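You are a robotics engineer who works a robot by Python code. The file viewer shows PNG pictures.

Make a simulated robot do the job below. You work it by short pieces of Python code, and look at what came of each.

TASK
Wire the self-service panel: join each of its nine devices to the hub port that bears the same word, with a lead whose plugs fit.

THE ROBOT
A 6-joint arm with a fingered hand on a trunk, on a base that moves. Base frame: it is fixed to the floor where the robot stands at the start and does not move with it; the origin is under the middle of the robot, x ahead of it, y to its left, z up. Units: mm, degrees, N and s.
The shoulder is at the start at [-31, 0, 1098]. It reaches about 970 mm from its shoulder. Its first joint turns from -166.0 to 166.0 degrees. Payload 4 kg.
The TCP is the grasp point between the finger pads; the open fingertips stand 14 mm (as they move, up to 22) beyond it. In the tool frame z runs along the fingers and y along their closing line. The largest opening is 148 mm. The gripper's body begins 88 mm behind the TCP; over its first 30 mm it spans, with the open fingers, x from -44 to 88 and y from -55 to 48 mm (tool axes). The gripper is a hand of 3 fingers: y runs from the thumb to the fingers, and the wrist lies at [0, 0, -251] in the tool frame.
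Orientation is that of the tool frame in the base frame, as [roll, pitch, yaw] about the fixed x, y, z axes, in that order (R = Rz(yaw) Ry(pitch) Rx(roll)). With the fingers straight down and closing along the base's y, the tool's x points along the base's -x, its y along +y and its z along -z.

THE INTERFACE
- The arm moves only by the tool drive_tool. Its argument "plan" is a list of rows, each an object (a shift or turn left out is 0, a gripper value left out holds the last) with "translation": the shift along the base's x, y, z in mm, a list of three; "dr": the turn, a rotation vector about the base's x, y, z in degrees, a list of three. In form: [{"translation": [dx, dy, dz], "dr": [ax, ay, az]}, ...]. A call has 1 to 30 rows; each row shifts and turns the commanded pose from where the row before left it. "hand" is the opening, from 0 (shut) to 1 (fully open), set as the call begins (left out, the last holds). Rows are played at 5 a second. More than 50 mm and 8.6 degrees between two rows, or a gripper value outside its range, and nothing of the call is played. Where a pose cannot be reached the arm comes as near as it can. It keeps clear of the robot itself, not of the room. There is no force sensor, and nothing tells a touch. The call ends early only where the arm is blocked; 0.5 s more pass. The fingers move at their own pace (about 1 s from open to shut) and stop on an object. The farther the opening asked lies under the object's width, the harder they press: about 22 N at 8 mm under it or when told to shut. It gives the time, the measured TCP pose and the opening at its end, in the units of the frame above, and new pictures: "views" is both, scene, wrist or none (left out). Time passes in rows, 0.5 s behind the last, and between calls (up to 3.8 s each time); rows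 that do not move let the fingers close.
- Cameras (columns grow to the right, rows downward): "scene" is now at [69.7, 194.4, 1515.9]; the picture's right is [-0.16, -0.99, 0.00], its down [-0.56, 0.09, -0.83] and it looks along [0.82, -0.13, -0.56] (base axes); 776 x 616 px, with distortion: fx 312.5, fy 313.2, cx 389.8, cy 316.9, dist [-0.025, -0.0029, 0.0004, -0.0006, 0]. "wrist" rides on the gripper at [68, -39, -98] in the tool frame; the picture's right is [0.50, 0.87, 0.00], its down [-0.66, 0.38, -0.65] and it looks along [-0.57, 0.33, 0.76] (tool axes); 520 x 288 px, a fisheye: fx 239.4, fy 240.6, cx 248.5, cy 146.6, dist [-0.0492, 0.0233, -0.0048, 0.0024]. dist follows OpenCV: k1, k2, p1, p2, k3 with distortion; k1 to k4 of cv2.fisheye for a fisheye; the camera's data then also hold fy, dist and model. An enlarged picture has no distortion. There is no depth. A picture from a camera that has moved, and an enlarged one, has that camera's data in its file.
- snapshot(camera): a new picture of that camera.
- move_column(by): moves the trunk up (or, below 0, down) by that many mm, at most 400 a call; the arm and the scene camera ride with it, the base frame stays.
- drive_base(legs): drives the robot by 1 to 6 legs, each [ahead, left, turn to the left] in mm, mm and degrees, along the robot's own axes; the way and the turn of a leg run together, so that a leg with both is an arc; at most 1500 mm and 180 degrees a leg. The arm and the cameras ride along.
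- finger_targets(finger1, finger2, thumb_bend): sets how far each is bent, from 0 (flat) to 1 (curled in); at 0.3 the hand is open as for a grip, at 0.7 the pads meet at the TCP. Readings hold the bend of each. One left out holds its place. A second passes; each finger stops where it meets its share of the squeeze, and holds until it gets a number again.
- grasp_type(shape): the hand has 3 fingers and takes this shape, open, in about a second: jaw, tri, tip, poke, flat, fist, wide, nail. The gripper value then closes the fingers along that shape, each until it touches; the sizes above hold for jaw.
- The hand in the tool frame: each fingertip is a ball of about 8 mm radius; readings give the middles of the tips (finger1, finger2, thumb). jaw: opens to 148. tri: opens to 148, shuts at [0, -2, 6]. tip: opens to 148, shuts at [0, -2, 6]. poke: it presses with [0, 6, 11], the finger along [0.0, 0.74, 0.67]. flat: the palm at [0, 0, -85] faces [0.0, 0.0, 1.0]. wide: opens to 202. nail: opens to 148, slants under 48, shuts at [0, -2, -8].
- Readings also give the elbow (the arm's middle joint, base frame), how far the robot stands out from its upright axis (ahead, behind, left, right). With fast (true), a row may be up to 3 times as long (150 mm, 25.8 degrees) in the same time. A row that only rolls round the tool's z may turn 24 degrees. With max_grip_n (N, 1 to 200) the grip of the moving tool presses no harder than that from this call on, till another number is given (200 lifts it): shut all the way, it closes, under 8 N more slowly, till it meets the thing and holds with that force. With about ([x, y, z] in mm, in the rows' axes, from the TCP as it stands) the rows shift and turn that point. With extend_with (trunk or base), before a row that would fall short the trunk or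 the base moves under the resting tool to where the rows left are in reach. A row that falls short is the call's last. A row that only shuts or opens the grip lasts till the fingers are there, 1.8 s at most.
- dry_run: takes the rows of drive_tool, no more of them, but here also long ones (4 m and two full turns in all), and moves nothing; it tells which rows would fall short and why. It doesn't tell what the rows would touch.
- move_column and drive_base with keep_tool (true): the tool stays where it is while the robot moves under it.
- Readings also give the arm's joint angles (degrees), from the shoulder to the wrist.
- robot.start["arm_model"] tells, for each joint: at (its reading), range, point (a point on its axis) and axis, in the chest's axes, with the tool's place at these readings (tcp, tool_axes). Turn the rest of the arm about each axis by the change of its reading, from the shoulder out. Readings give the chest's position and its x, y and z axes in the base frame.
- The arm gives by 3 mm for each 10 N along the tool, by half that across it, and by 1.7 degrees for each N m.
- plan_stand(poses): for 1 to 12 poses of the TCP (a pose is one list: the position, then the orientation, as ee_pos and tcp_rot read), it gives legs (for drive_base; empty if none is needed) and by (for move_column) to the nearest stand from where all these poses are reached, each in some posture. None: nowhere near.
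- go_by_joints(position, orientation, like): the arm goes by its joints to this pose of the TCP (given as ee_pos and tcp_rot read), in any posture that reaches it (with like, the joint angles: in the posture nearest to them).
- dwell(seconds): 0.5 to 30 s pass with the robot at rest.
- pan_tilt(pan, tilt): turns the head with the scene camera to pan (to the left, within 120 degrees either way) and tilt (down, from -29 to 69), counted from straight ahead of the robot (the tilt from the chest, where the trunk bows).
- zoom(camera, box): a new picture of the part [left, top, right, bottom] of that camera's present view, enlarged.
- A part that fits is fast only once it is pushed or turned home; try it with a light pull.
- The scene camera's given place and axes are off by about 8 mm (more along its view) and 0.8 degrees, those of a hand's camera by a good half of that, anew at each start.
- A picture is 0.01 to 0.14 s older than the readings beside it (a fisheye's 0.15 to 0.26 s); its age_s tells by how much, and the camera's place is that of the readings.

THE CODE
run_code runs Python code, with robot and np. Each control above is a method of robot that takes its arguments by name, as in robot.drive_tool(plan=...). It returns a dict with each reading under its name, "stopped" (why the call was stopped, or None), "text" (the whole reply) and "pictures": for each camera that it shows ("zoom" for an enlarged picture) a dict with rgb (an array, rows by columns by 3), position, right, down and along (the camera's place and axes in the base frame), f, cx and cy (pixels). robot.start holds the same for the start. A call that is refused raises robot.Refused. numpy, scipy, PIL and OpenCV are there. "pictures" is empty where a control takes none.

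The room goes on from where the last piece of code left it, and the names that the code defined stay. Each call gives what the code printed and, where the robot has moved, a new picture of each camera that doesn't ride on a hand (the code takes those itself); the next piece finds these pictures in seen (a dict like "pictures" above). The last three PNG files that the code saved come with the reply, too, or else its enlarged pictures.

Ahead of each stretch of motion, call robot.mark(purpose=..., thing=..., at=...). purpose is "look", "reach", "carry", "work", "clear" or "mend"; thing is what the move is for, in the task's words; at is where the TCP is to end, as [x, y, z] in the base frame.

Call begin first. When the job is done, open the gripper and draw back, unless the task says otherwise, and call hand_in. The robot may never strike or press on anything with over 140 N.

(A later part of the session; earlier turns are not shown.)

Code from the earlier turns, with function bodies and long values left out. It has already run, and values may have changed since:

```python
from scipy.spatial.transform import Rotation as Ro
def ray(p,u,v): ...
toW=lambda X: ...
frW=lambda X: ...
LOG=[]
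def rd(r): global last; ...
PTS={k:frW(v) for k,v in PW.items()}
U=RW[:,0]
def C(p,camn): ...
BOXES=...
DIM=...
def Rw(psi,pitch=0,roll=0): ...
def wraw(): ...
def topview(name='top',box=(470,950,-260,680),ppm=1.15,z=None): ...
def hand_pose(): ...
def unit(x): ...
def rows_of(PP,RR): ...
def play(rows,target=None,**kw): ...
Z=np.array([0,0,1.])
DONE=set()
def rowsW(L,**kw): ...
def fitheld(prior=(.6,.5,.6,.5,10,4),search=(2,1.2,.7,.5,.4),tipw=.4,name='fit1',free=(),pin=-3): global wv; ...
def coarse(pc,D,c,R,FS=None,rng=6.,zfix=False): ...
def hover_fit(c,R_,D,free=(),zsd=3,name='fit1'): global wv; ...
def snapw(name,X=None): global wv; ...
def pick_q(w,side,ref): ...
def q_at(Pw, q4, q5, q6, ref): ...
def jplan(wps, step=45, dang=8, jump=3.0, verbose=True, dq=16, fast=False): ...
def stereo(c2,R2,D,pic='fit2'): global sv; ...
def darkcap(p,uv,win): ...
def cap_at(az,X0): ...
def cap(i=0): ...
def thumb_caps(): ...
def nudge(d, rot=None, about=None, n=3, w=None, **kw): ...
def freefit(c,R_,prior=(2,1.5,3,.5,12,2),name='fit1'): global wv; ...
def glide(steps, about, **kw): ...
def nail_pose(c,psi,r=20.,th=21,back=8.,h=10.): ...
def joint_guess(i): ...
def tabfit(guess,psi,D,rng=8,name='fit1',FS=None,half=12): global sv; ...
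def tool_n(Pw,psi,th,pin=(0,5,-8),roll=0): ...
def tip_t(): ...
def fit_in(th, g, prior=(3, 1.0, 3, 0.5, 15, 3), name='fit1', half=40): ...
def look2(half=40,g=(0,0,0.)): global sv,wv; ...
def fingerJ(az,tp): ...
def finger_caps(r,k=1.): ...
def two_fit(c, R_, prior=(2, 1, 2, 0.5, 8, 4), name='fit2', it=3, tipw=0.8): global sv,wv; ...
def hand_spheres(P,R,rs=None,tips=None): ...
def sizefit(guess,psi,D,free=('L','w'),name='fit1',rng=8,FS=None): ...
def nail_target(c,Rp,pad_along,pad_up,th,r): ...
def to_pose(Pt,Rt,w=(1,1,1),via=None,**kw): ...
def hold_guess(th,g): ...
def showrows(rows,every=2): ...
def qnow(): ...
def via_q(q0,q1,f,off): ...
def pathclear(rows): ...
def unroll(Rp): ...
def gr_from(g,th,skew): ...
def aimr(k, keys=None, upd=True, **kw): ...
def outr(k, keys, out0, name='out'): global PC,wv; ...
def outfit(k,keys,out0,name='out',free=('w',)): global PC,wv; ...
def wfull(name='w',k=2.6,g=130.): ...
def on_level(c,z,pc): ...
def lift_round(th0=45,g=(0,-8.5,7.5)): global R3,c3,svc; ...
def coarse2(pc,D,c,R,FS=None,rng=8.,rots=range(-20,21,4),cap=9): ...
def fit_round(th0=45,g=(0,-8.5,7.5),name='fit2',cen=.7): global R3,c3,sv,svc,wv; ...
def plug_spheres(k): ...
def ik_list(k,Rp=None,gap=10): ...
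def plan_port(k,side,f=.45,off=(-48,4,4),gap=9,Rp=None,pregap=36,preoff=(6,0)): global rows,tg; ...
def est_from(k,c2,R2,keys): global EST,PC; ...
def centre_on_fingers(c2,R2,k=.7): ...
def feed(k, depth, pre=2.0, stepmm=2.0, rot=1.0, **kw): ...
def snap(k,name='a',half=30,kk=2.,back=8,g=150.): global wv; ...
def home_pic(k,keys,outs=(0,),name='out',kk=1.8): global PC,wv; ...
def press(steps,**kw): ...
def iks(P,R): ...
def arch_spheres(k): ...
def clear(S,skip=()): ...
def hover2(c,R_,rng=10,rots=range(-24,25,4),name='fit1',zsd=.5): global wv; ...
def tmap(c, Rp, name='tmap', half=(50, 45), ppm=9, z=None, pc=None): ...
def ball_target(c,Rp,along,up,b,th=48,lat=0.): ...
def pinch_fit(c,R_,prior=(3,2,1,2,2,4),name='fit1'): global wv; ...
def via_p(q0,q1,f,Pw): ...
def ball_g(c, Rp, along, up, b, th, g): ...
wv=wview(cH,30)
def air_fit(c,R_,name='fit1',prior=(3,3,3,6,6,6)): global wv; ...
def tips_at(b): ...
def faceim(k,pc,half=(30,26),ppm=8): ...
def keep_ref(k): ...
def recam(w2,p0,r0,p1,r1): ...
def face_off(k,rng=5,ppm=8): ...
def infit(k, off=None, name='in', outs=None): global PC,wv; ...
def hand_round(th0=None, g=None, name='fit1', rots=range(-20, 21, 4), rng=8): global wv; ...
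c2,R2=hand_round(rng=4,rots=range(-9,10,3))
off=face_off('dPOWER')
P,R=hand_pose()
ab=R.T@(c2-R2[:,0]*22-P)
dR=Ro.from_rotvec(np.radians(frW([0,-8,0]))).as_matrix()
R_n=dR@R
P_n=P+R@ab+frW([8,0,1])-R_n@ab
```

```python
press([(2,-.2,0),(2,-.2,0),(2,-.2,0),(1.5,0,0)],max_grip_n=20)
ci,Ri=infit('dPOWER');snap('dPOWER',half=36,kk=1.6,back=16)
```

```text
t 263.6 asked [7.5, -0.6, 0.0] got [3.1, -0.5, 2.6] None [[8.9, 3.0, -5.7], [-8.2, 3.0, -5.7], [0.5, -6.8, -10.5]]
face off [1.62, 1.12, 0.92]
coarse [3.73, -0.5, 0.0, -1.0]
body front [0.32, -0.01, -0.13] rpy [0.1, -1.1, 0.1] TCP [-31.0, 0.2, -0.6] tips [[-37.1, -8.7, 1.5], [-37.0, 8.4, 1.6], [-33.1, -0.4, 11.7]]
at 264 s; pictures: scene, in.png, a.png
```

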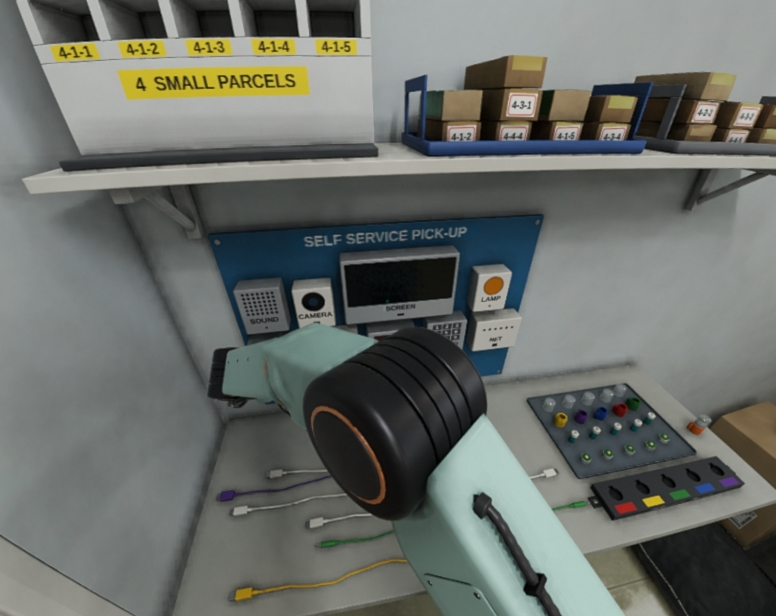

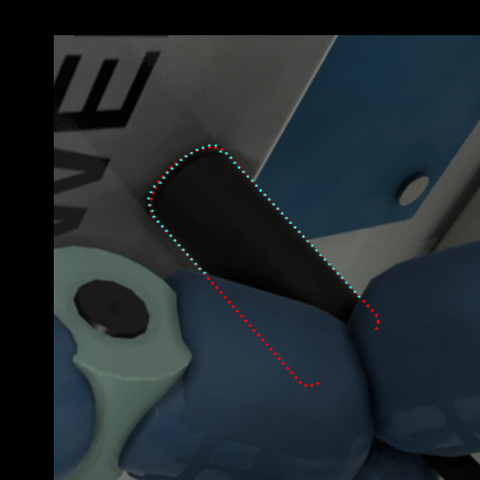

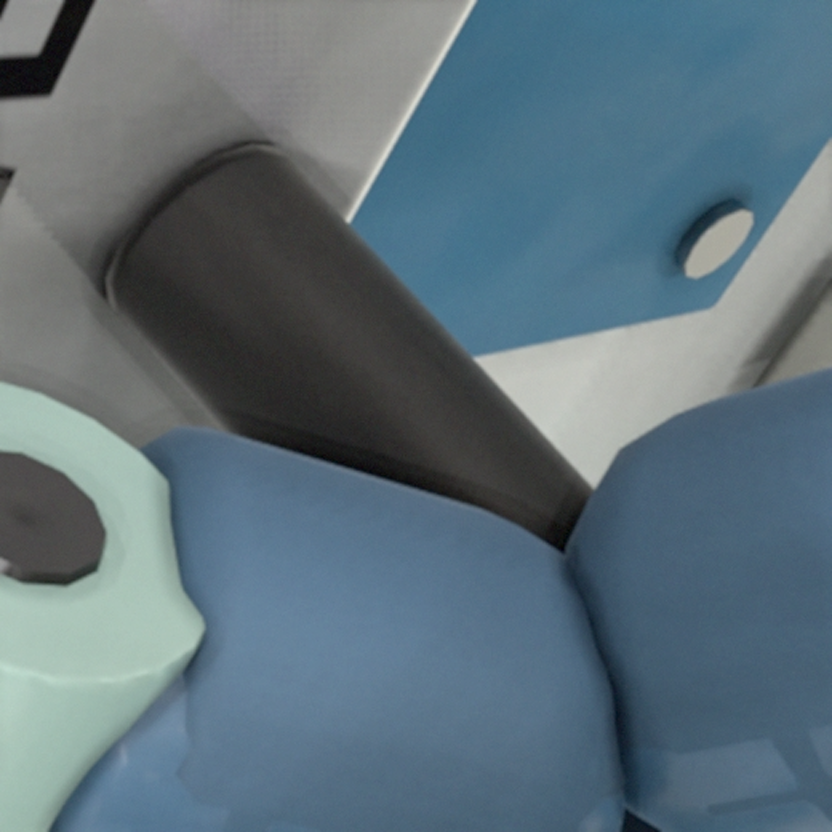

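```python
press([(-3,.2,0),(-4,.3,0),(-3,0,0),(-2,0,0)],max_grip_n=10)
ci,Ri=infit('dPOWER',outs=np.arange(-1,5,.25));topview('top',box=(520,950,-250,620),ppm=1.4);wfull(k=2.2)
```

```text
t 265.6 asked [-12.0, 0.5, 0.0] got [-2.4, -0.2, -1.6] None [[8.6, 1.0, -4.7], [-6.9, 1.3, -5.3], [0.4, -10.1, -8.9]]
face off [1.62, 0.38, 0.93]
coarse [3.77, 0.25, 1.0, -1.0]
body front [-0.02, 0.16, -0.3] rpy [0.0, -0.3, 1.3] TCP [-33.1, 0.3, -1.8] tips [[-37.0, -8.3, 0.9], [-37.6, 7.2, 1.2], [-31.8, -0.2, 11.6]]
at 266 s; pictures: scene, in.png, top.png, w.png
```

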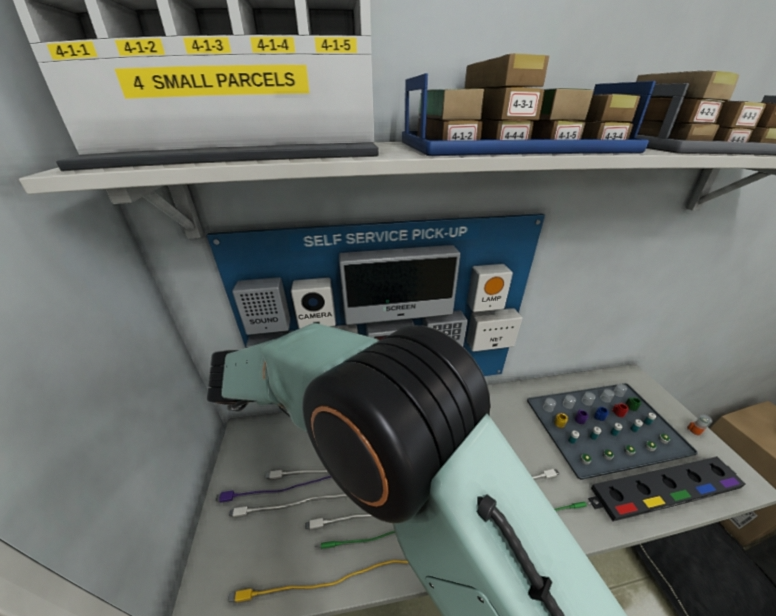

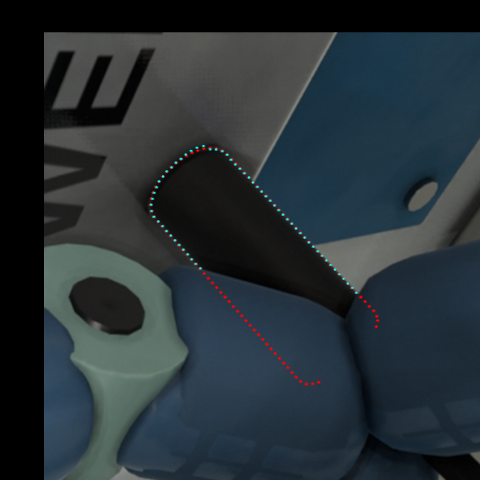

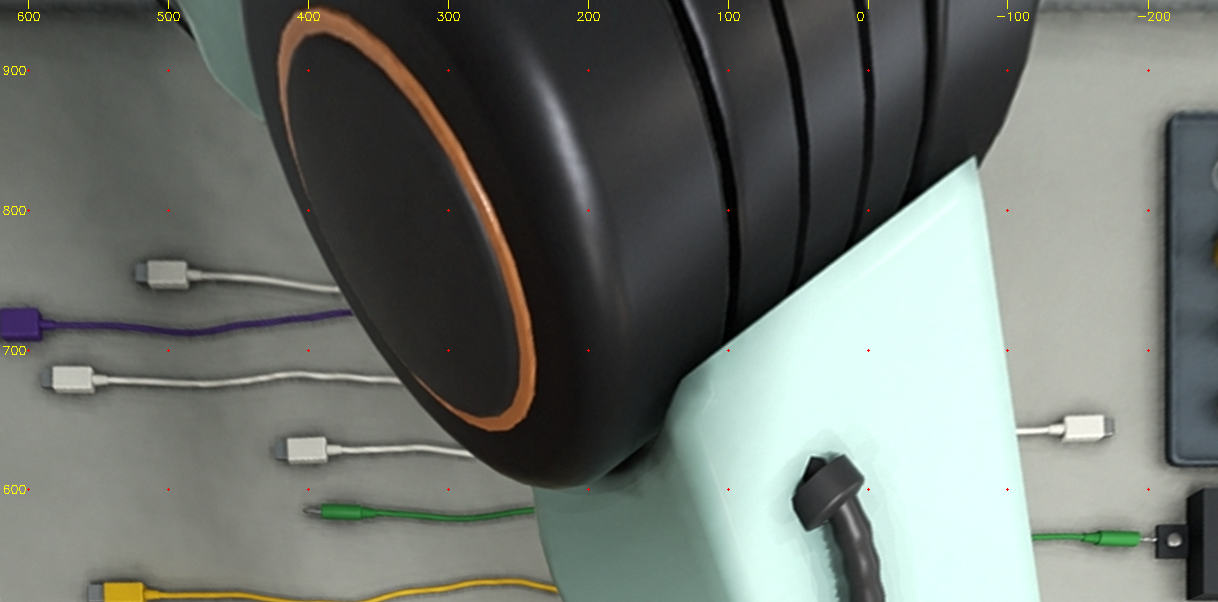

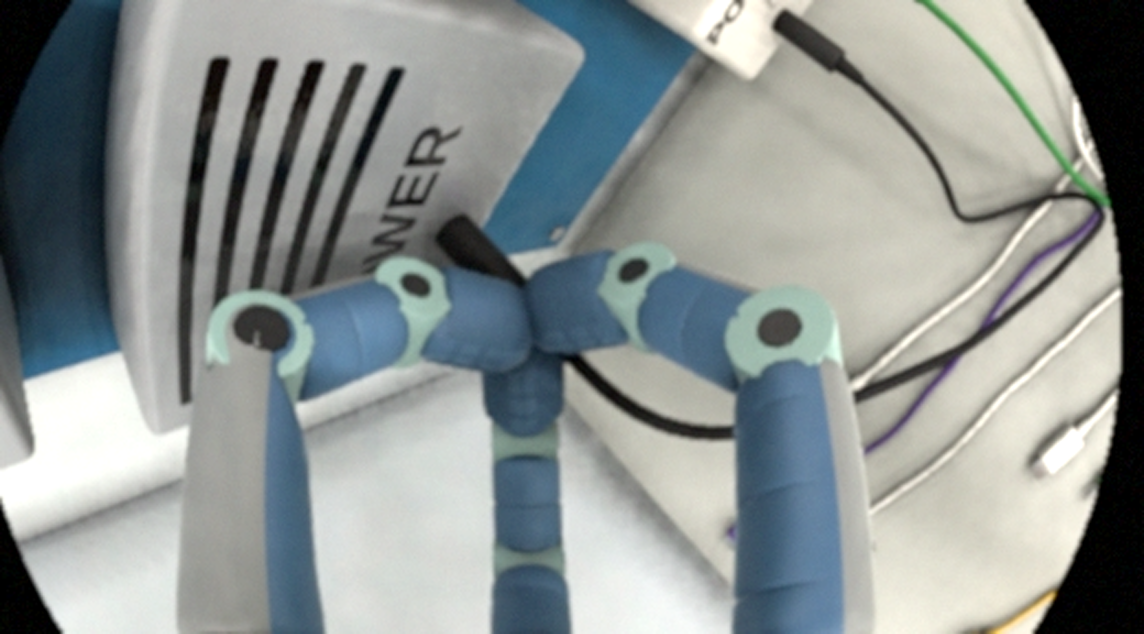

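```python
DONE.add('dPOWER');CUR='jack';DD=DIM['jack'];RS=(23,23,23)
cg=frW([832,-60,786.4]);Rg=Rw(-87)
for up in (18,1):
    hv=nail_target(cg,Rg,-22.5,up,19.5,23);print(toW(hv[0]),iks(*hv),clear(hand_spheres(*hv)))
hv=nail_target(cg,Rg,-22.5,18,19.5,23);q0=qnow();q1=pick_q(hv,-1,q0)
rows=jplan([via_p(q0,q1,.02,(835,467,1012)),via_p(q0,q1,.18,(785,410,1050)),via_p(q0,q1,.42,(750,270,1040)),via_p(q0,q1,.72,(765,70,950)),via_p(q0,q1,.95,(815,-40,845)),(*hv,-1)],dq=20)
print(BOXES)
```

```text
[831.5 -51.  800.7] [[7, 51, 74, -26, 45, -81], [7, 51, 74, 154, -45, 99]] {'hub': 8.2, 'low': 9.4, 'up': 32.9, 'wall': 43.8, 'shelf': 348.7, 'table': 16.5, 'lwall': 585.4, 'tray': 110.2, 'plugs': 115.7, 'arch': 120.6}
[831.5 -51.  783.7] [[7, 53, 74, -27, 44, -80], [7, 53, 74, 153, -44, 100]] {'hub': 14.9, 'low': 9.4, 'up': 45.4, 'wall': 43.8, 'shelf': 365.7, 'table': -0.5, 'lwall': 585.4, 'tray': 106.4, 'plugs': 109.1, 'arch': 114.9}
rows 17 max 43 7.6 clear {'hub': 8.2, 'low': 1.3, 'up': 23.8, 'table': 16.5, 'plugs': 6.7, 'arch': 18.4} q [[-38, 38, 79, 119, -34, 83], [-39, 34, 83, 120, -35, 84], [-38, 22, 95, 125, -36, 86], [-28, 13, 107, 134, -39, 90], [-6, 24, 102, 144, -42, 95], [6, 44, 82, 152, -45, 99], [7, 51, 74, 154, -45, 99]]
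path [[855, 468, 993], [814, 445, 1033], [769, 376, 1051], [750, 291, 1043], [759, 209, 1021], [766, 130, 985], [766, 56, 940], [791, -8, 889], [824, -48, 821]]
dry: every row is in reach
{'hub': ([888.5, -12, 864], [940, 396, 944]), 'low': ([888.5, -140, 974], [940, 523, 1071]), 'up': ([888.5, -85, 1096], [940, 518, 1256]), 'wall': ([937, -2000, 0], [1100, 2000, 2500]), 'shelf': ([738, -1500, 1438], [950, 645, 1900]), 'table': ([478, -700, 740], [950, 660, 778.2]), 'lwall': ([-500, 670, 0], [950, 900, 2500]), 'tray': ([600, -570, 780], [870, -210, 825])}
at 266 s; pictures: scene
```

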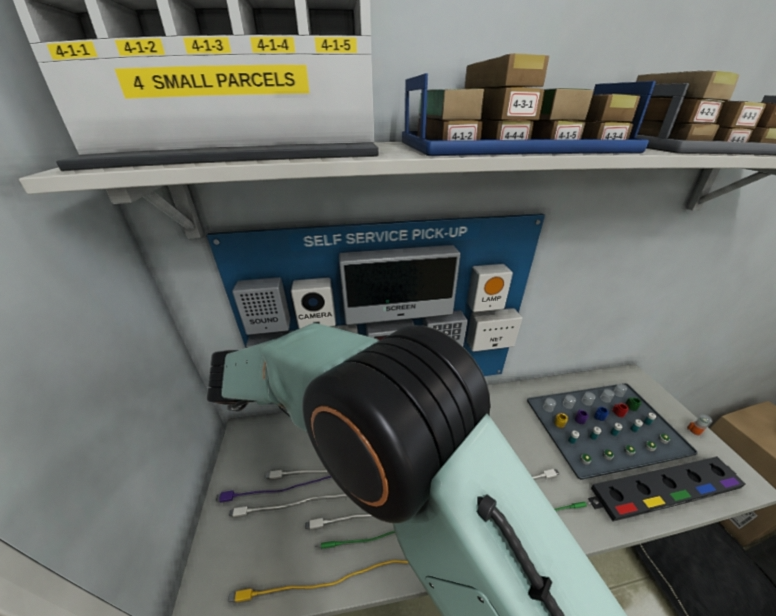

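```python
RS=(17,17,17)
hv=nail_target(cg-U*8,Rg,-26,34,19.5,23);q1=pick_q(hv,-1,q0)
rows=jplan([via_p(q0,q1,.02,(835,467,1012)),via_p(q0,q1,.18,(785,410,1050)),via_p(q0,q1,.42,(750,270,1040)),via_p(q0,q1,.75,(765,65,945)),(*hv,-1)],dq=20)
robot.mark(purpose='clear',thing='black plug in the POWER device',at=frW([800,430,1040]).round().tolist())
play(rows[:3],hand=.12)
robot.mark(purpose='reach',thing='green lead, free plug (for the SOUND device)',at=hv[0].round().tolist())
play(rows[3:],hv,hand=.2);RS=(23,23,23)
topview('top',box=(520,950,-250,620),ppm=1.4);wfull(k=2.2)
```

```text
rows 17 max 42 7.3 clear {'hub': 12.6, 'low': 5.7, 'up': 27.3, 'table': 33.5, 'plugs': 1.9, 'arch': 18.2} q [[-38, 38, 79, 119, -34, 83], [-39, 34, 83, 120, -35, 84], [-38, 22, 95, 125, -36, 86], [-28, 13, 107, 134, -39, 90], [-6, 24, 101, 145, -43, 96], [7, 49, 77, 154, -45, 100]]
path [[855, 468, 993], [815, 446, 1033], [770, 379, 1051], [751, 297, 1044], [758, 217, 1024], [765, 140, 990], [765, 67, 947], [776, 3, 894], [812, -43, 834]]
dry: every row is in reach
t 267.0 at [ 791.4  414.8 1047.3] q [-38.  23.  94. 124. -36.  86.] bend [0.71, 0.71, 0.58]
t 270.3 at [823.8 -48.2 815.5] err [ 0.4 -0.7 -1.2] [-0.0, -0.0, -0.03] q [  7.  49.  77. 154. -45. 100.] bend [0.67, 0.67, 0.55]
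at 270 s; pictures: scene, top.png, w.png
```

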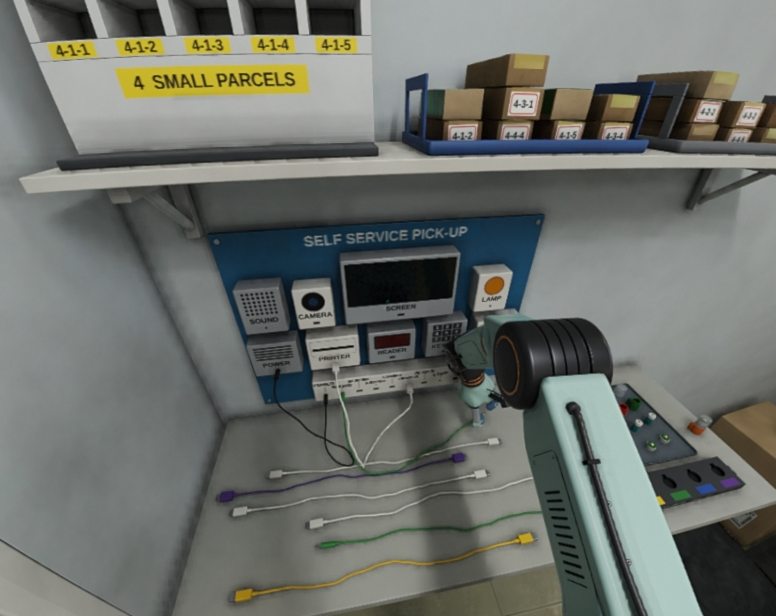

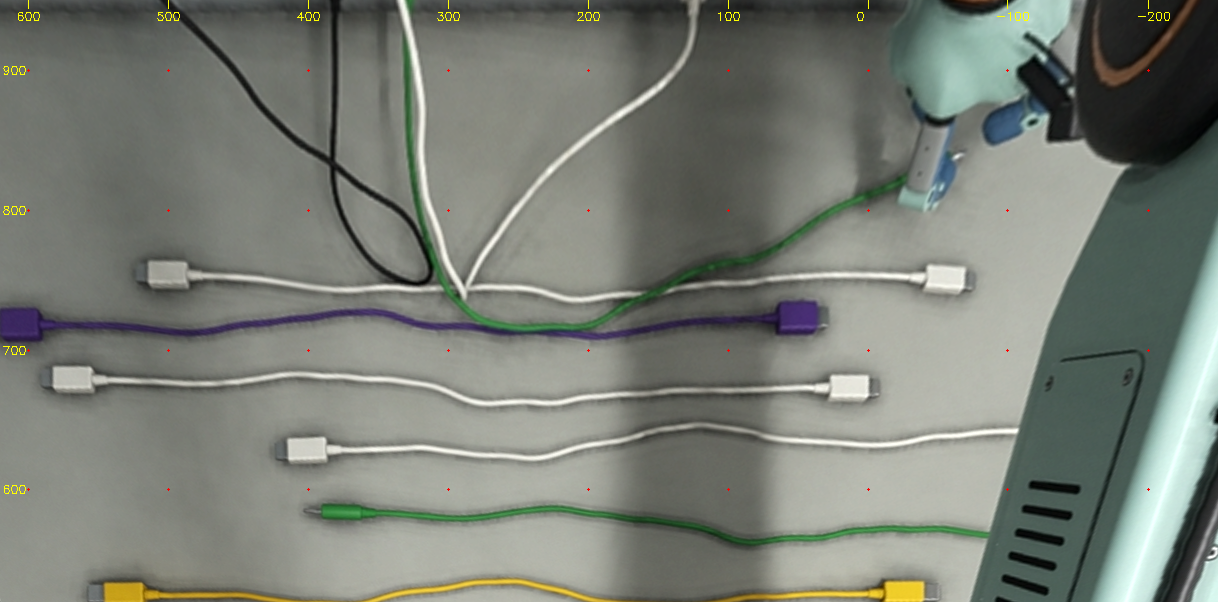

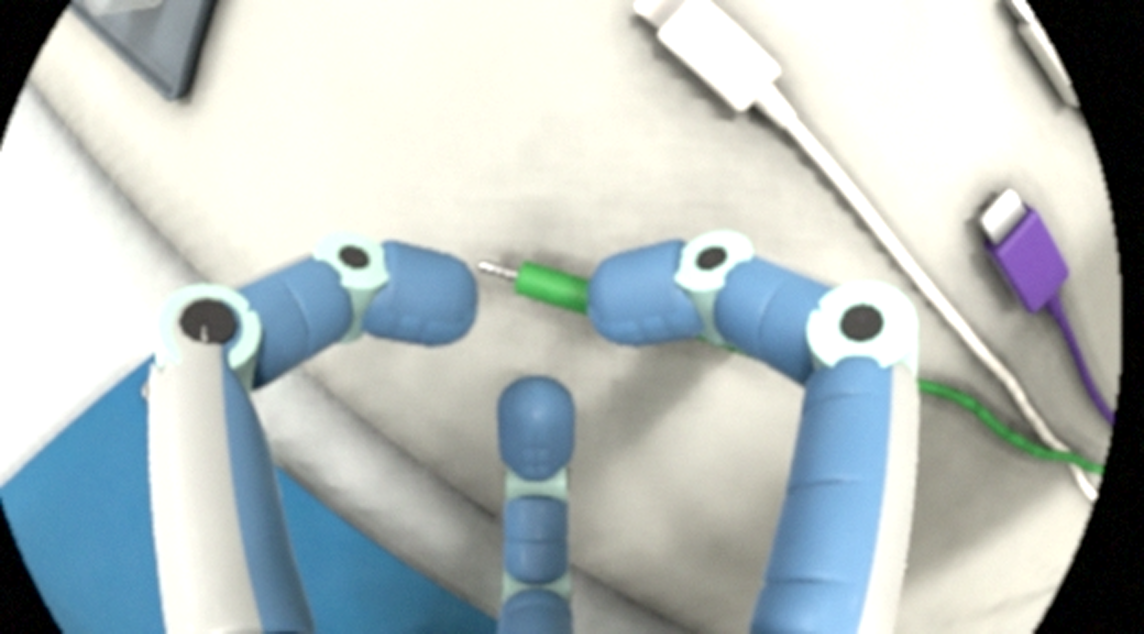

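```python
def wpix(x,y,k=2.2,z=786.4):
    wb=C(wraw(),'wrist');o,d=ray(wb,x/k,y/k);return o+d*(z-o[2])/d[2]
a=wpix(520,277);b=wpix(585,296);print(toW(a),toW(b));d=unit(a-b);psi=np.degrees(np.arctan2(toW(d)[1],toW(d)[0]));print(psi)
c2,R2=hover2(a-d*13.5,Rw(psi),rng=4,rots=range(-8,9,2));cl=on_level(c2,786.4,wv)
for up in (12,1):
    tp=nail_target(cl,R2,-22.3,up,19.5,23);print(toW(tp[0]),iks(*tp),clear(hand_spheres(*tp)))
```

```text
[833.7 -58.4 786.4] [825.4 -40.7 786.4]
-64.88810776960538
fit c [828.18, -45.81, 785.88] rpy [0.0, 0.0, -65.3] {} n [98] sd [0.27, 0.07, 0.42, 0.49, 0.5, 0.4]
tips in plug [[-19.8, -20.3, 32.2], [-5.0, 17.7, 33.5]] seen - expected [0.2, 0.4, -0.5]
[824.2 -37.9 794.7] [[7, 47, 85, -30, 32, -96], [7, 47, 85, 150, -32, 84]] {'hub': 35.8, 'low': 47.3, 'up': 66.6, 'wall': 71.4, 'shelf': 354.7, 'table': 10.5, 'lwall': 579.8, 'tray': 125.2, 'plugs': 108.6, 'arch': 109.0}
[824.2 -37.9 783.7] [[7, 48, 85, -31, 32, -95], [7, 48, 85, 149, -32, 85]] {'hub': 40.4, 'low': 47.3, 'up': 72.9, 'wall': 71.4, 'shelf': 365.7, 'table': -0.5, 'lwall': 579.8, 'tray': 123.2, 'plugs': 107.6, 'arch': 106.4}
at 270 s; pictures: fit1.png
```

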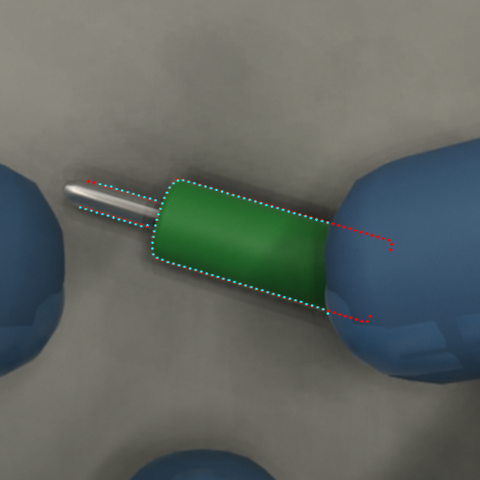

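```python
def descend(tp,over=9,**kw):
    # turn and shift while high, then come straight down the last millimetres
    P,R=hand_pose();dr=Ro.from_matrix(tp[1]@R.T).as_rotvec();mid=tp[0]+Z*over
    n=int(max(np.ceil(np.degrees(np.linalg.norm(dr))/7.5),np.ceil(np.linalg.norm(mid-P)/16),1));PP=[P];RR=[R]
    for i in range(1,n+1):
        a=i/n;h=1-(1-a)**1.6;PP.append(np.r_[(P+(mid-P)*h)[:2],(P+(mid-P)*a)[2]]);RR.append(Ro.from_rotvec(dr*a).as_matrix()@R)
    PP+=[tp[0]+Z*over*.35,tp[0]];RR+=[tp[1]]*2
    r=rd(robot.drive_tool(plan=rows_of(PP,RR),**kw));P2,R2_=hand_pose();print('t',r['time_s'],'at',toW(P2).round(1).tolist(),'left',toW(tp[0]-P2).round(1).tolist(),r['stopped'])
tp=nail_target(cl,R2,-21.7,1.3,19.5,23);robot.mark(purpose='reach',thing='green lead, free plug (for the SOUND device)',at=tp[0].round().tolist())
descend(tp);c2,R2=hover2(cl,R2,rng=4,rots=range(-6,7,3))
```

```text
t 271.5 at [825.1, -37.4, 783.6] left [-0.7, -1.0, 0.4] None
fit c [826.21, -44.82, 785.5] rpy [-0.0, -0.1, -65.9] {} n [92] sd [0.31, 0.09, 0.46, 0.49, 0.5, 0.42]
tips in plug [[-20.3, -18.8, 1.2], [-20.9, 22.0, 2.5]] seen - expected [-1.7, 1.0, -0.9]
at 271 s; pictures: scene, fit1.png
```

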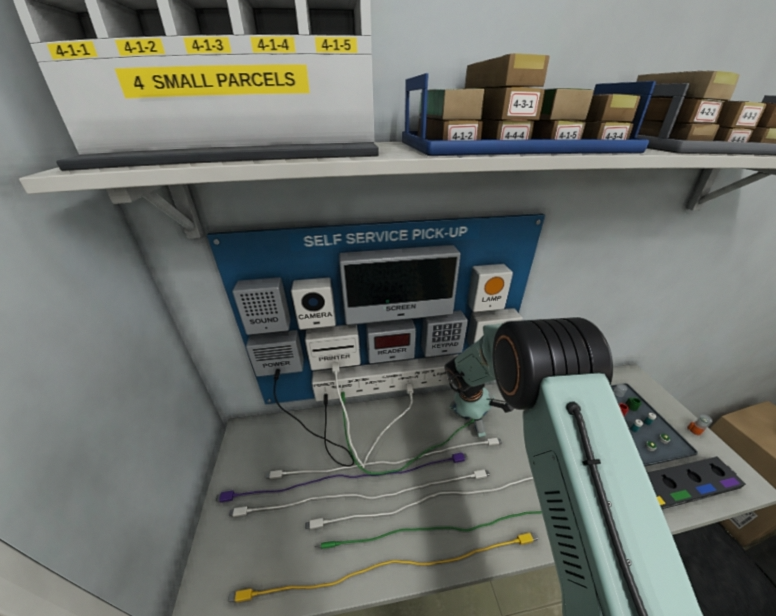

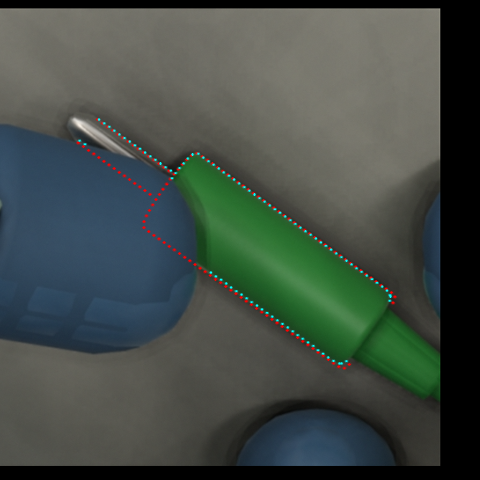

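```python
def close_nail(c2,R2,along=-22.0,down=(-1.6,-1.4,-1.0),g=4):
    P,R=hand_pose();m=((tip_t()[:2]@R.T+P-c2)@R2).mean(0);y=toW(R2@np.array([np.clip(along-m[0],-2,2),-m[1],0]))/3
    rowsW([y+[0,0,d] for d in down]+[(0,0,0)]*3,hand=0,max_grip_n=g);print(tip_t().tolist(),toW(hand_pose()[0]))
def lift_nail(th0=38,g=(0,-12,7),grip=7):
    P,R=hand_pose();ax=R[:,0];ax=ax*np.sign((Ro.from_rotvec(ax*.01).apply(R[:,2])-R[:,2])[2])
    rows=[{'translation':[0,0,3]},{'translation':[0,0,4]},{'translation':[0,0,7],'dr':(ax*4).tolist()},{'translation':[0,0,9],'dr':(ax*7).tolist()},{'translation':[0,0,7],'dr':(ax*7).tolist()}]
    r=rd(robot.drive_tool(plan=rows,max_grip_n=grip));print(r['time_s'],r['fingertips'],toW(r['ee_pos']))
close_nail(c2,R2,-21.5)
assert abs(tip_t()[0,0]-tip_t()[1,0])<26
robot.mark(purpose='carry',thing='green lead, free plug to the SOUND device',at=(PTS['dSOUND']-U*40).round().tolist())
lift_nail();c2,R2=hand_round(38,(0,-12,7))
```

```text
t 273.1 None [0.73, 0.72, 0.62]
[[10.1, 4.9, -7.8], [-11.2, 7.0, -7.8], [-0.5, -10.0, -10.3]] [823.5 -36.4 784.2]
274.6 [[7.1, 4.2, -6.6], [-6.5, 4.9, -6.3], [-0.4, -6.6, -6.9]] [821.9 -37.9 810.3]
fit c [828.76, -52.44, 794.13] rpy [0.4, -32.2, -65.4] {'w': 11.08} n [31] sd [0.07, 0.23, 0.19, 1.16, 0.34, 0.05]
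in tool [0.15, -3.36, 22.61] th_eff 5.3 tips in plug [[-10.2, -7.0, 28.4], [-10.9, 6.6, 28.0], [0.5, 0.5, 29.7]]
at 275 s; pictures: scene, fit1.png
```

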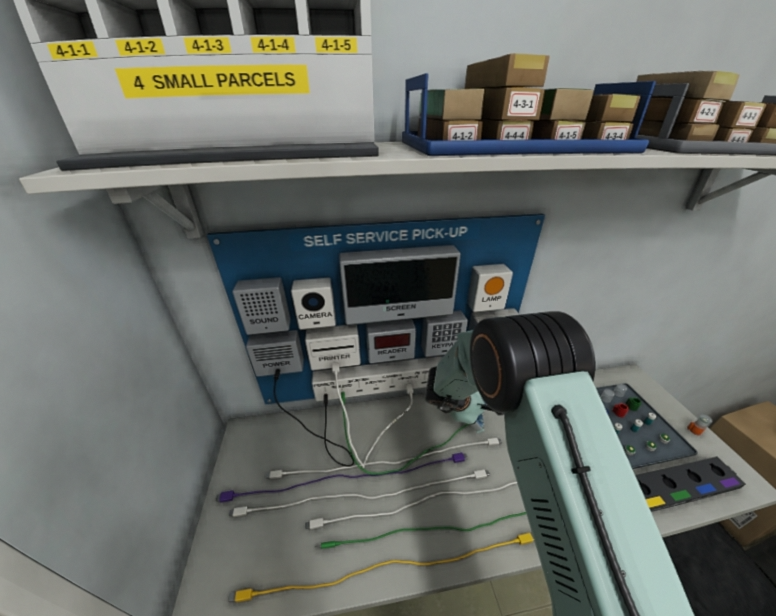

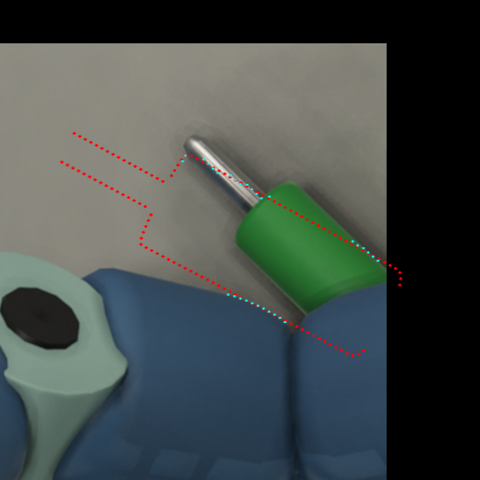

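```python
wfull(k=2.2);look2(60,(0,0,15))
```

```text
at 275 s; pictures: w.png, two.png
```

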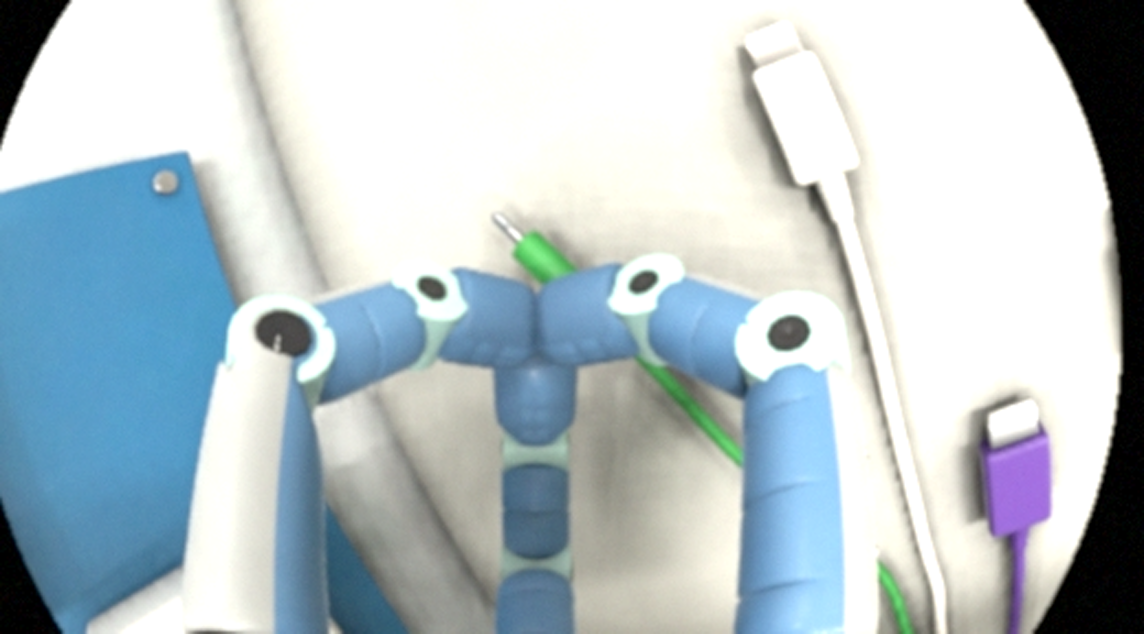

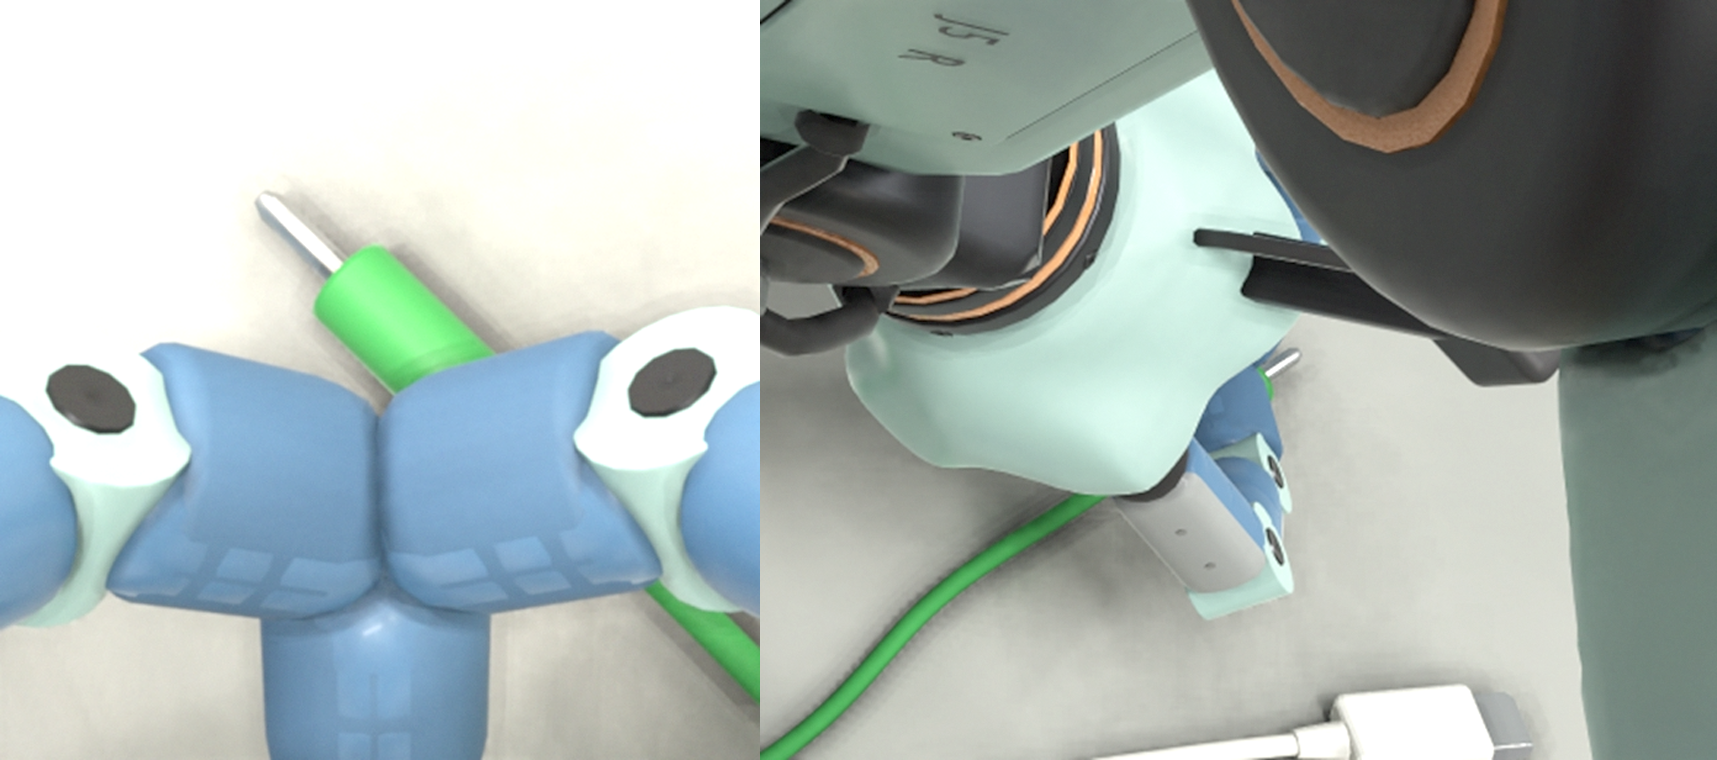

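```python
for r in LOG:
    if 'ee_pos' in r and 128<r['time_s']<179: print(r['time_s'],toW(np.array(r['ee_pos'])).round(1).tolist(),r['bend'],r['fingertips'])
a=wpix(527,243);b=wpix(565,277);d=unit(a-b);psi=np.degrees(np.arctan2(toW(d)[1],toW(d)[0]));print(toW(a),psi)
c2,R2=hover2(a-d*13.5,Rw(psi),rng=4,rots=range(-8,9,2));cl=on_level(c2,786.4,wv);print(toW(cl))
```

```text
128.7 [818.5, 448.1, 796.6] [0.66, 0.66, 0.54] [[13.0, 7.8, 5.9], [-12.8, 7.7, 5.7], [0.1, -37.5, 6.1]]
130.8 [817.2, 449.2, 797.7] [0.67, 0.7, 0.54] [[11.3, 5.2, 8.3], [-7.2, 4.7, 6.4], [-0.3, -36.6, 6.5]]
132.6 [820.0, 468.0, 794.9] [0.67, 0.67, 0.56] [[20.0, 11.4, -8.2], [-19.9, 10.7, -9.6], [-0.5, -20.3, -8.0]]
133.7 [816.9, 492.9, 795.6] [0.69, 0.68, 0.57] [[17.6, 10.2, -7.7], [-17.8, 10.4, -7.7], [0.3, -21.0, -8.4]]
134.8 [817.6, 491.7, 788.4] [0.69, 0.68, 0.57] [[17.6, 10.2, -7.7], [-17.8, 10.4, -7.7], [0.3, -21.0, -8.4]]
135.5 [814.6, 492.3, 785.4] [0.69, 0.69, 0.57] [[17.6, 10.2, -7.7], [-17.8, 10.4, -7.7], [0.3, -21.0, -8.4]]
135.9 [814.5, 492.0, 785.0] [0.69, 0.69, 0.57] [[17.6, 10.2, -7.7], [-17.8, 10.4, -7.7], [-0.1, -19.6, -8.0]]
137.7 [815.3, 492.9, 784.1] [0.73, 0.73, 0.59] [[10.4, 4.9, -7.7], [-11.1, 5.2, -7.3], [0.3, -15.1, -8.9]]
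138.6 [814.8, 491.6, 788.8] [0.73, 0.73, 0.59] [[10.4, 4.9, -7.7], [-11.1, 5.2, -7.3], [0.3, -15.1, -8.9]]
140.4 [791.2, 488.9, 820.3] [0.73, 0.73, 0.59] [[10.4, 4.9, -7.7], [-11.1, 5.2, -7.3], [0.3, -15.1, -8.9]]
140.9 [791.1, 489.2, 820.2] [0.73, 0.73, 0.6] [[8.9, 4.8, -8.5], [-10.8, 5.1, -9.5], [-0.5, -13.8, -9.9]]
141.8 [791.1, 489.2, 820.2] [0.73, 0.73, 0.6] [[9.8, 1.9, -7.5], [-10.7, 2.9, -8.2], [0.2, -19.8, -2.1]]
142.7 [791.1, 489.2, 820.2] [0.73, 0.72, 0.65] [[10.0, 4.7, -8.1], [-10.2, 5.7, -7.3], [0.1, -9.0, -4.7]]
144.2 [832.1, 491.9, 794.4] [0.73, 0.72, 0.65] [[10.0, 4.7, -8.1], [-11.7, 6.4, -7.7], [0.1, -9.0, -4.7]]
145.5 [832.3, 492.0, 794.5] [0.67, 0.67, 0.56] [[20.1, 12.1, -7.7], [-19.7, 10.5, -8.4], [0.2, -22.9, -7.4]]
146.5 [829.2, 477.9, 785.4] [0.67, 0.67, 0.56] [[19.6, 10.8, -8.1], [-19.7, 10.5, -8.4], [0.2, -22.9, -7.4]]
148.4 [830.7, 477.1, 787.8] [0.72, 0.72, 0.84] [[11.2, 6.3, -6.4], [-10.7, 5.3, -8.1], [-0.4, -3.7, -10.1]]
149.8 [830.0, 477.2, 784.7] [0.67, 0.68, 0.52] [[18.6, 11.3, -8.1], [-19.1, 10.5, -9.4], [-0.1, -27.4, -7.2]]
151.6 [830.4, 478.7, 785.8] [0.73, 0.72, 0.62] [[10.2, 6.0, -7.8], [-11.2, 6.0, -8.2], [0.3, -10.1, -10.3]]
153.4 [829.0, 478.2, 807.3] [0.74, 0.73, 0.62] [[8.9, 4.1, -7.8], [-8.8, 3.6, -7.6], [0.2, -9.5, -9.6]]
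156.8 [838.5, 323.5, 887.6] [0.74, 0.74, 0.88] [[8.1, 2.3, -7.9], [-8.9, 3.5, -8.1], [0.2, -7.2, -10.9]]
158.2 [848.3, 322.1, 890.0] [0.74, 0.74, 0.89] [[8.5, 4.4, -8.6], [-8.7, 4.2, -7.9], [0.6, -5.9, -11.5]]
159.2 [846.8, 323.6, 886.3] [0.74, 0.74, 0.88] [[8.5, 4.4, -8.6], [-8.7, 4.2, -7.9], [0.2, -7.7, -11.4]]
160.2 [851.4, 325.0, 885.4] [0.74, 0.74, 0.88] [[8.5, 4.4, -8.6], [-8.7, 4.2, -7.9], [0.2, -7.7, -11.4]]
161.1 [856.0, 325.6, 887.6] [0.74, 0.74, 0.88] [[8.3, 4.3, -8.3], [-8.8, 5.3, -8.0], [0.3, -5.3, -11.1]]
162.0 [858.4, 326.5, 886.8] [0.74, 0.74, 0.88] [[8.7, 6.7, -8.6], [-9.0, 7.6, -9.6], [0.3, -2.3, -11.8]]
162.7 [859.6, 324.5, 886.6] [0.74, 0.74, 0.89] [[8.7, 6.7, -8.6], [-9.0, 7.6, -9.6], [0.3, -4.5, -12.1]]
164.5 [860.2, 324.3, 886.2] [0.74, 0.74, 0.89] [[8.7, 6.7, -8.6], [-9.0, 6.0, -10.5], [0.0, -4.6, -13.1]]
165.5 [855.1, 323.9, 888.0] [0.74, 0.74, 0.88] [[8.3, 4.3, -7.9], [-8.8, 4.0, -8.3], [-0.1, -6.5, -10.8]]
166.7 [857.2, 326.1, 886.6] [0.74, 0.74, 0.88] [[9.4, 5.1, -8.5], [-9.3, 4.9, -7.6], [0.3, -4.9, -11.2]]
167.8 [859.9, 323.6, 889.3] [0.74, 0.74, 0.88] [[8.9, 5.5, -8.4], [-8.3, 5.7, -8.7], [0.4, -4.7, -12.3]]
168.9 [862.7, 321.6, 888.6] [0.74, 0.74, 0.88] [[8.9, 5.5, -8.4], [-8.3, 5.7, -8.7], [0.4, -4.7, -12.3]]
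170.2 [860.5, 323.4, 888.4] [0.74, 0.74, 0.87] [[8.6, 2.6, -6.6], [-8.4, 2.7, -8.2], [-0.3, -5.6, -10.5]]
171.3 [831.9, 322.5, 902.0] [0.72, 0.71, 0.6] [[13.8, 7.6, -8.0], [-13.1, 7.6, -8.5], [0.3, -14.3, -7.9]]
174.9 [798.2, 499.3, 794.7] [0.67, 0.67, 0.55] [[20.0, 12.0, -8.0], [-19.9, 11.8, -8.3], [0.5, -23.1, -7.4]]
175.7 [799.3, 499.0, 785.9] [0.67, 0.67, 0.55] [[20.0, 12.0, -8.0], [-20.0, 10.9, -8.5], [0.5, -23.1, -7.4]]
177.4 [798.9, 500.6, 786.0] [0.73, 0.72, 0.59] [[10.4, 4.3, -7.7], [-13.1, 7.2, -9.2], [0.5, -14.7, -10.4]]
178.8 [797.1, 498.7, 810.9] [0.75, 0.73, 0.61] [[7.5, 1.5, -8.1], [-10.4, 3.7, -8.5], [0.0, -11.3, -10.3]]
[831.9 -57.9 786.4] -62.42496327557233
fit c [827.06, -45.68, 785.99] rpy [-0.0, 0.1, -64.7] {} n [75] sd [0.3, 0.13, 0.45, 0.49, 0.5, 0.51]
tips in plug [[-17.0, -8.2, 26.6], [-17.3, 5.4, 26.0]] seen - expected [1.4, 0.2, -0.4]
[826.8 -45.7 786.4]
at 275 s; pictures: fit1.png
```

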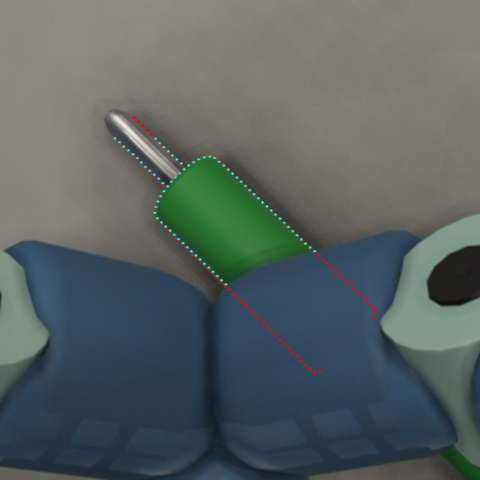

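```python
tp=nail_target(cl,R2,-24.8,1.5,19.5,23);robot.mark(purpose='mend',thing='green lead, free plug (for the SOUND device)',at=tp[0].round().tolist())
descend(tp,over=12,hand=.2);c2,R2=hover2(cl,R2,rng=4,rots=range(-6,7,3))
close_nail(c2,R2,-24.5,down=(-1.8,-1.6,-1.2))
c2,R2=hover2(c2,R2,rng=4,rots=range(-6,7,3));look2(36,(0,-5,0))
```

```text
t 276.1 at [823.6, -34.8, 784.4] left [-1.6, -0.6, -0.2] None
fit c [827.32, -44.08, 785.97] rpy [-0.0, -0.1, -64.7] {} n [83] sd [0.23, 0.09, 0.34, 0.49, 0.5, 0.4]
tips in plug [[-23.2, -18.1, 2.1], [-23.8, 19.8, 1.5]] seen - expected [0.5, 1.6, -0.4]
t 277.8 None [0.74, 0.73, 0.6]
[[8.3, 4.1, -8.4], [-11.1, 5.3, -8.4], [1.0, -12.0, -11.5]] [821.7 -34.7 783.9]
fit c [826.69, -43.66, 785.93] rpy [-0.0, -0.0, -64.7] {} n [64] sd [0.3, 0.07, 0.44, 0.49, 0.5, 0.46]
tips in plug [[-17.0, -9.0, 4.5], [-18.1, 10.4, 4.0]] seen - expected [-0.6, 0.4, -0.0]
at 278 s; pictures: scene, fit1.png, two.png
```

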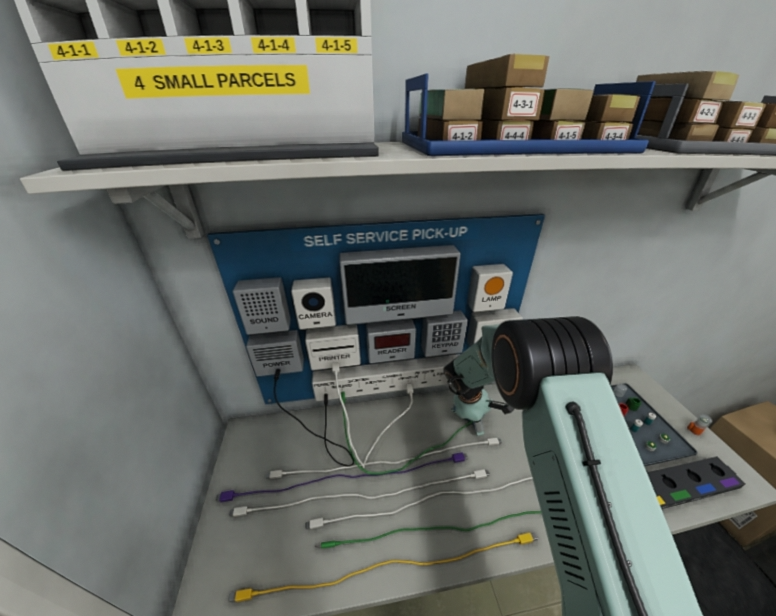

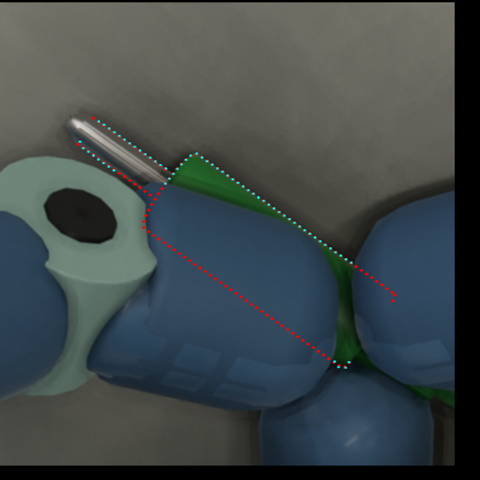

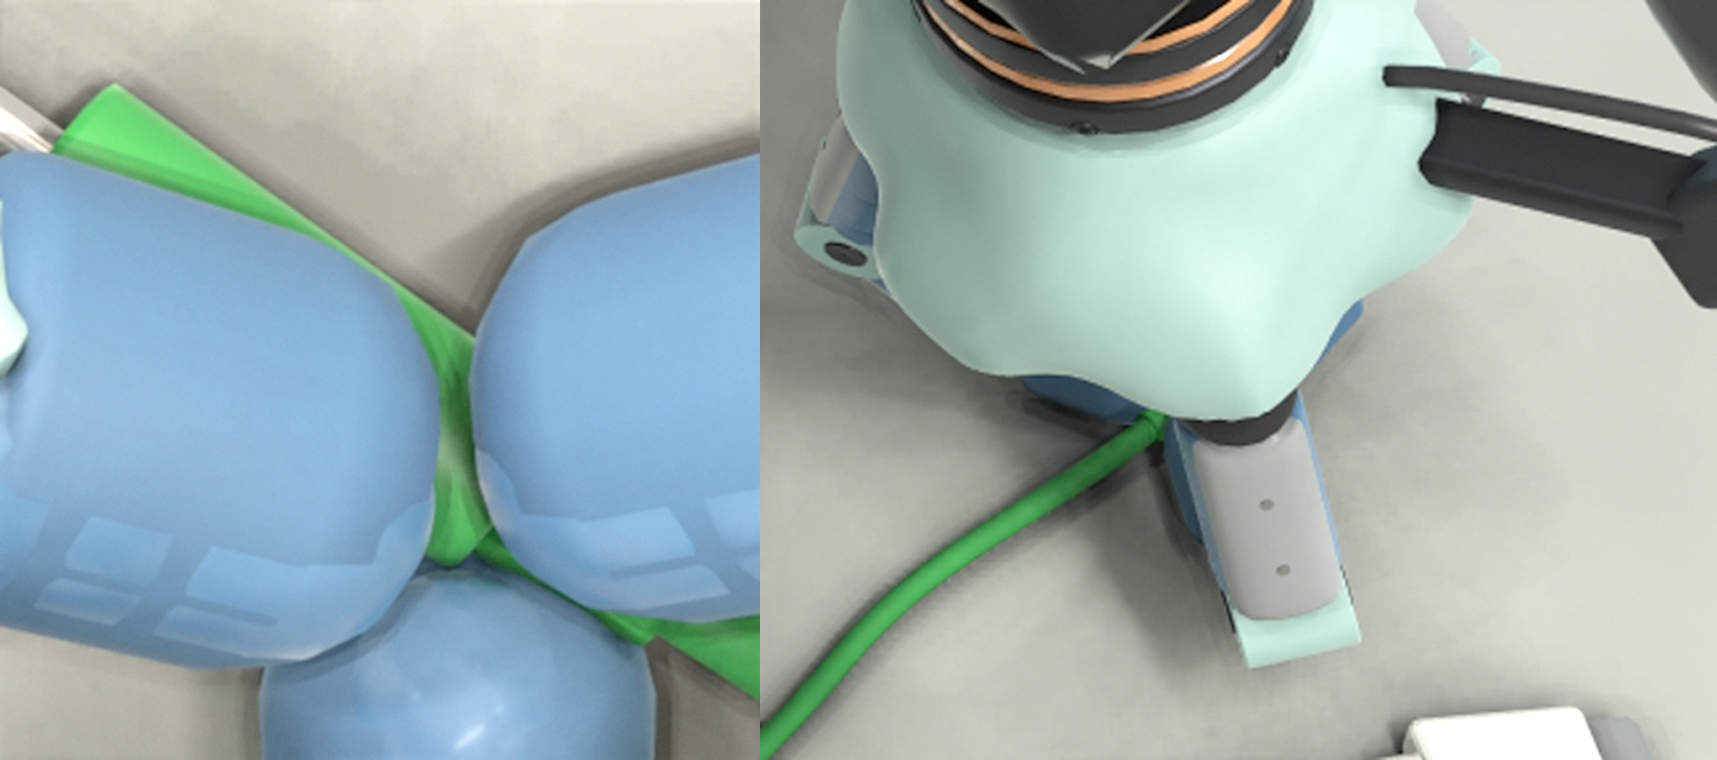

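```python
def lift_nail(grip=4,steps=((3,2),(4,4),(6,6),(9,5),(7,1))):
    P,R=hand_pose();ax=R[:,0];ax=ax*np.sign((Ro.from_rotvec(ax*.01).apply(R[:,2])-R[:,2])[2])
    r=rd(robot.drive_tool(plan=[{'translation':[0,0,z],'dr':(ax*a).tolist()} for z,a in steps],about=[0,5,-6],max_grip_n=grip));print(r['time_s'],r['fingertips'],toW(r['ee_pos']))
robot.mark(purpose='carry',thing='green lead, free plug to the SOUND device',at=(PTS['dSOUND']-U*40).round().tolist())
lift_nail();c2,R2=hand_round(38,(0,-9,7))
```

```text
279.3 [[8.3, 4.1, -8.4], [-10.6, 4.6, -8.9], [-0.3, -12.4, -10.2]] [821.  -32.3 812.1]
fit c [826.09, -42.23, 815.87] rpy [-0.4, -9.2, -64.9] {'w': 9.97} n [68] sd [0.05, 0.14, 0.23, 0.57, 0.17, 0.05]
in tool [-0.57, -11.64, 2.74] th_eff 28.3 tips in plug [[-19.1, -8.9, 2.3], [-19.8, 10.0, 2.5], [-5.5, -0.3, 11.8]]
at 279 s; pictures: scene, fit1.png
```

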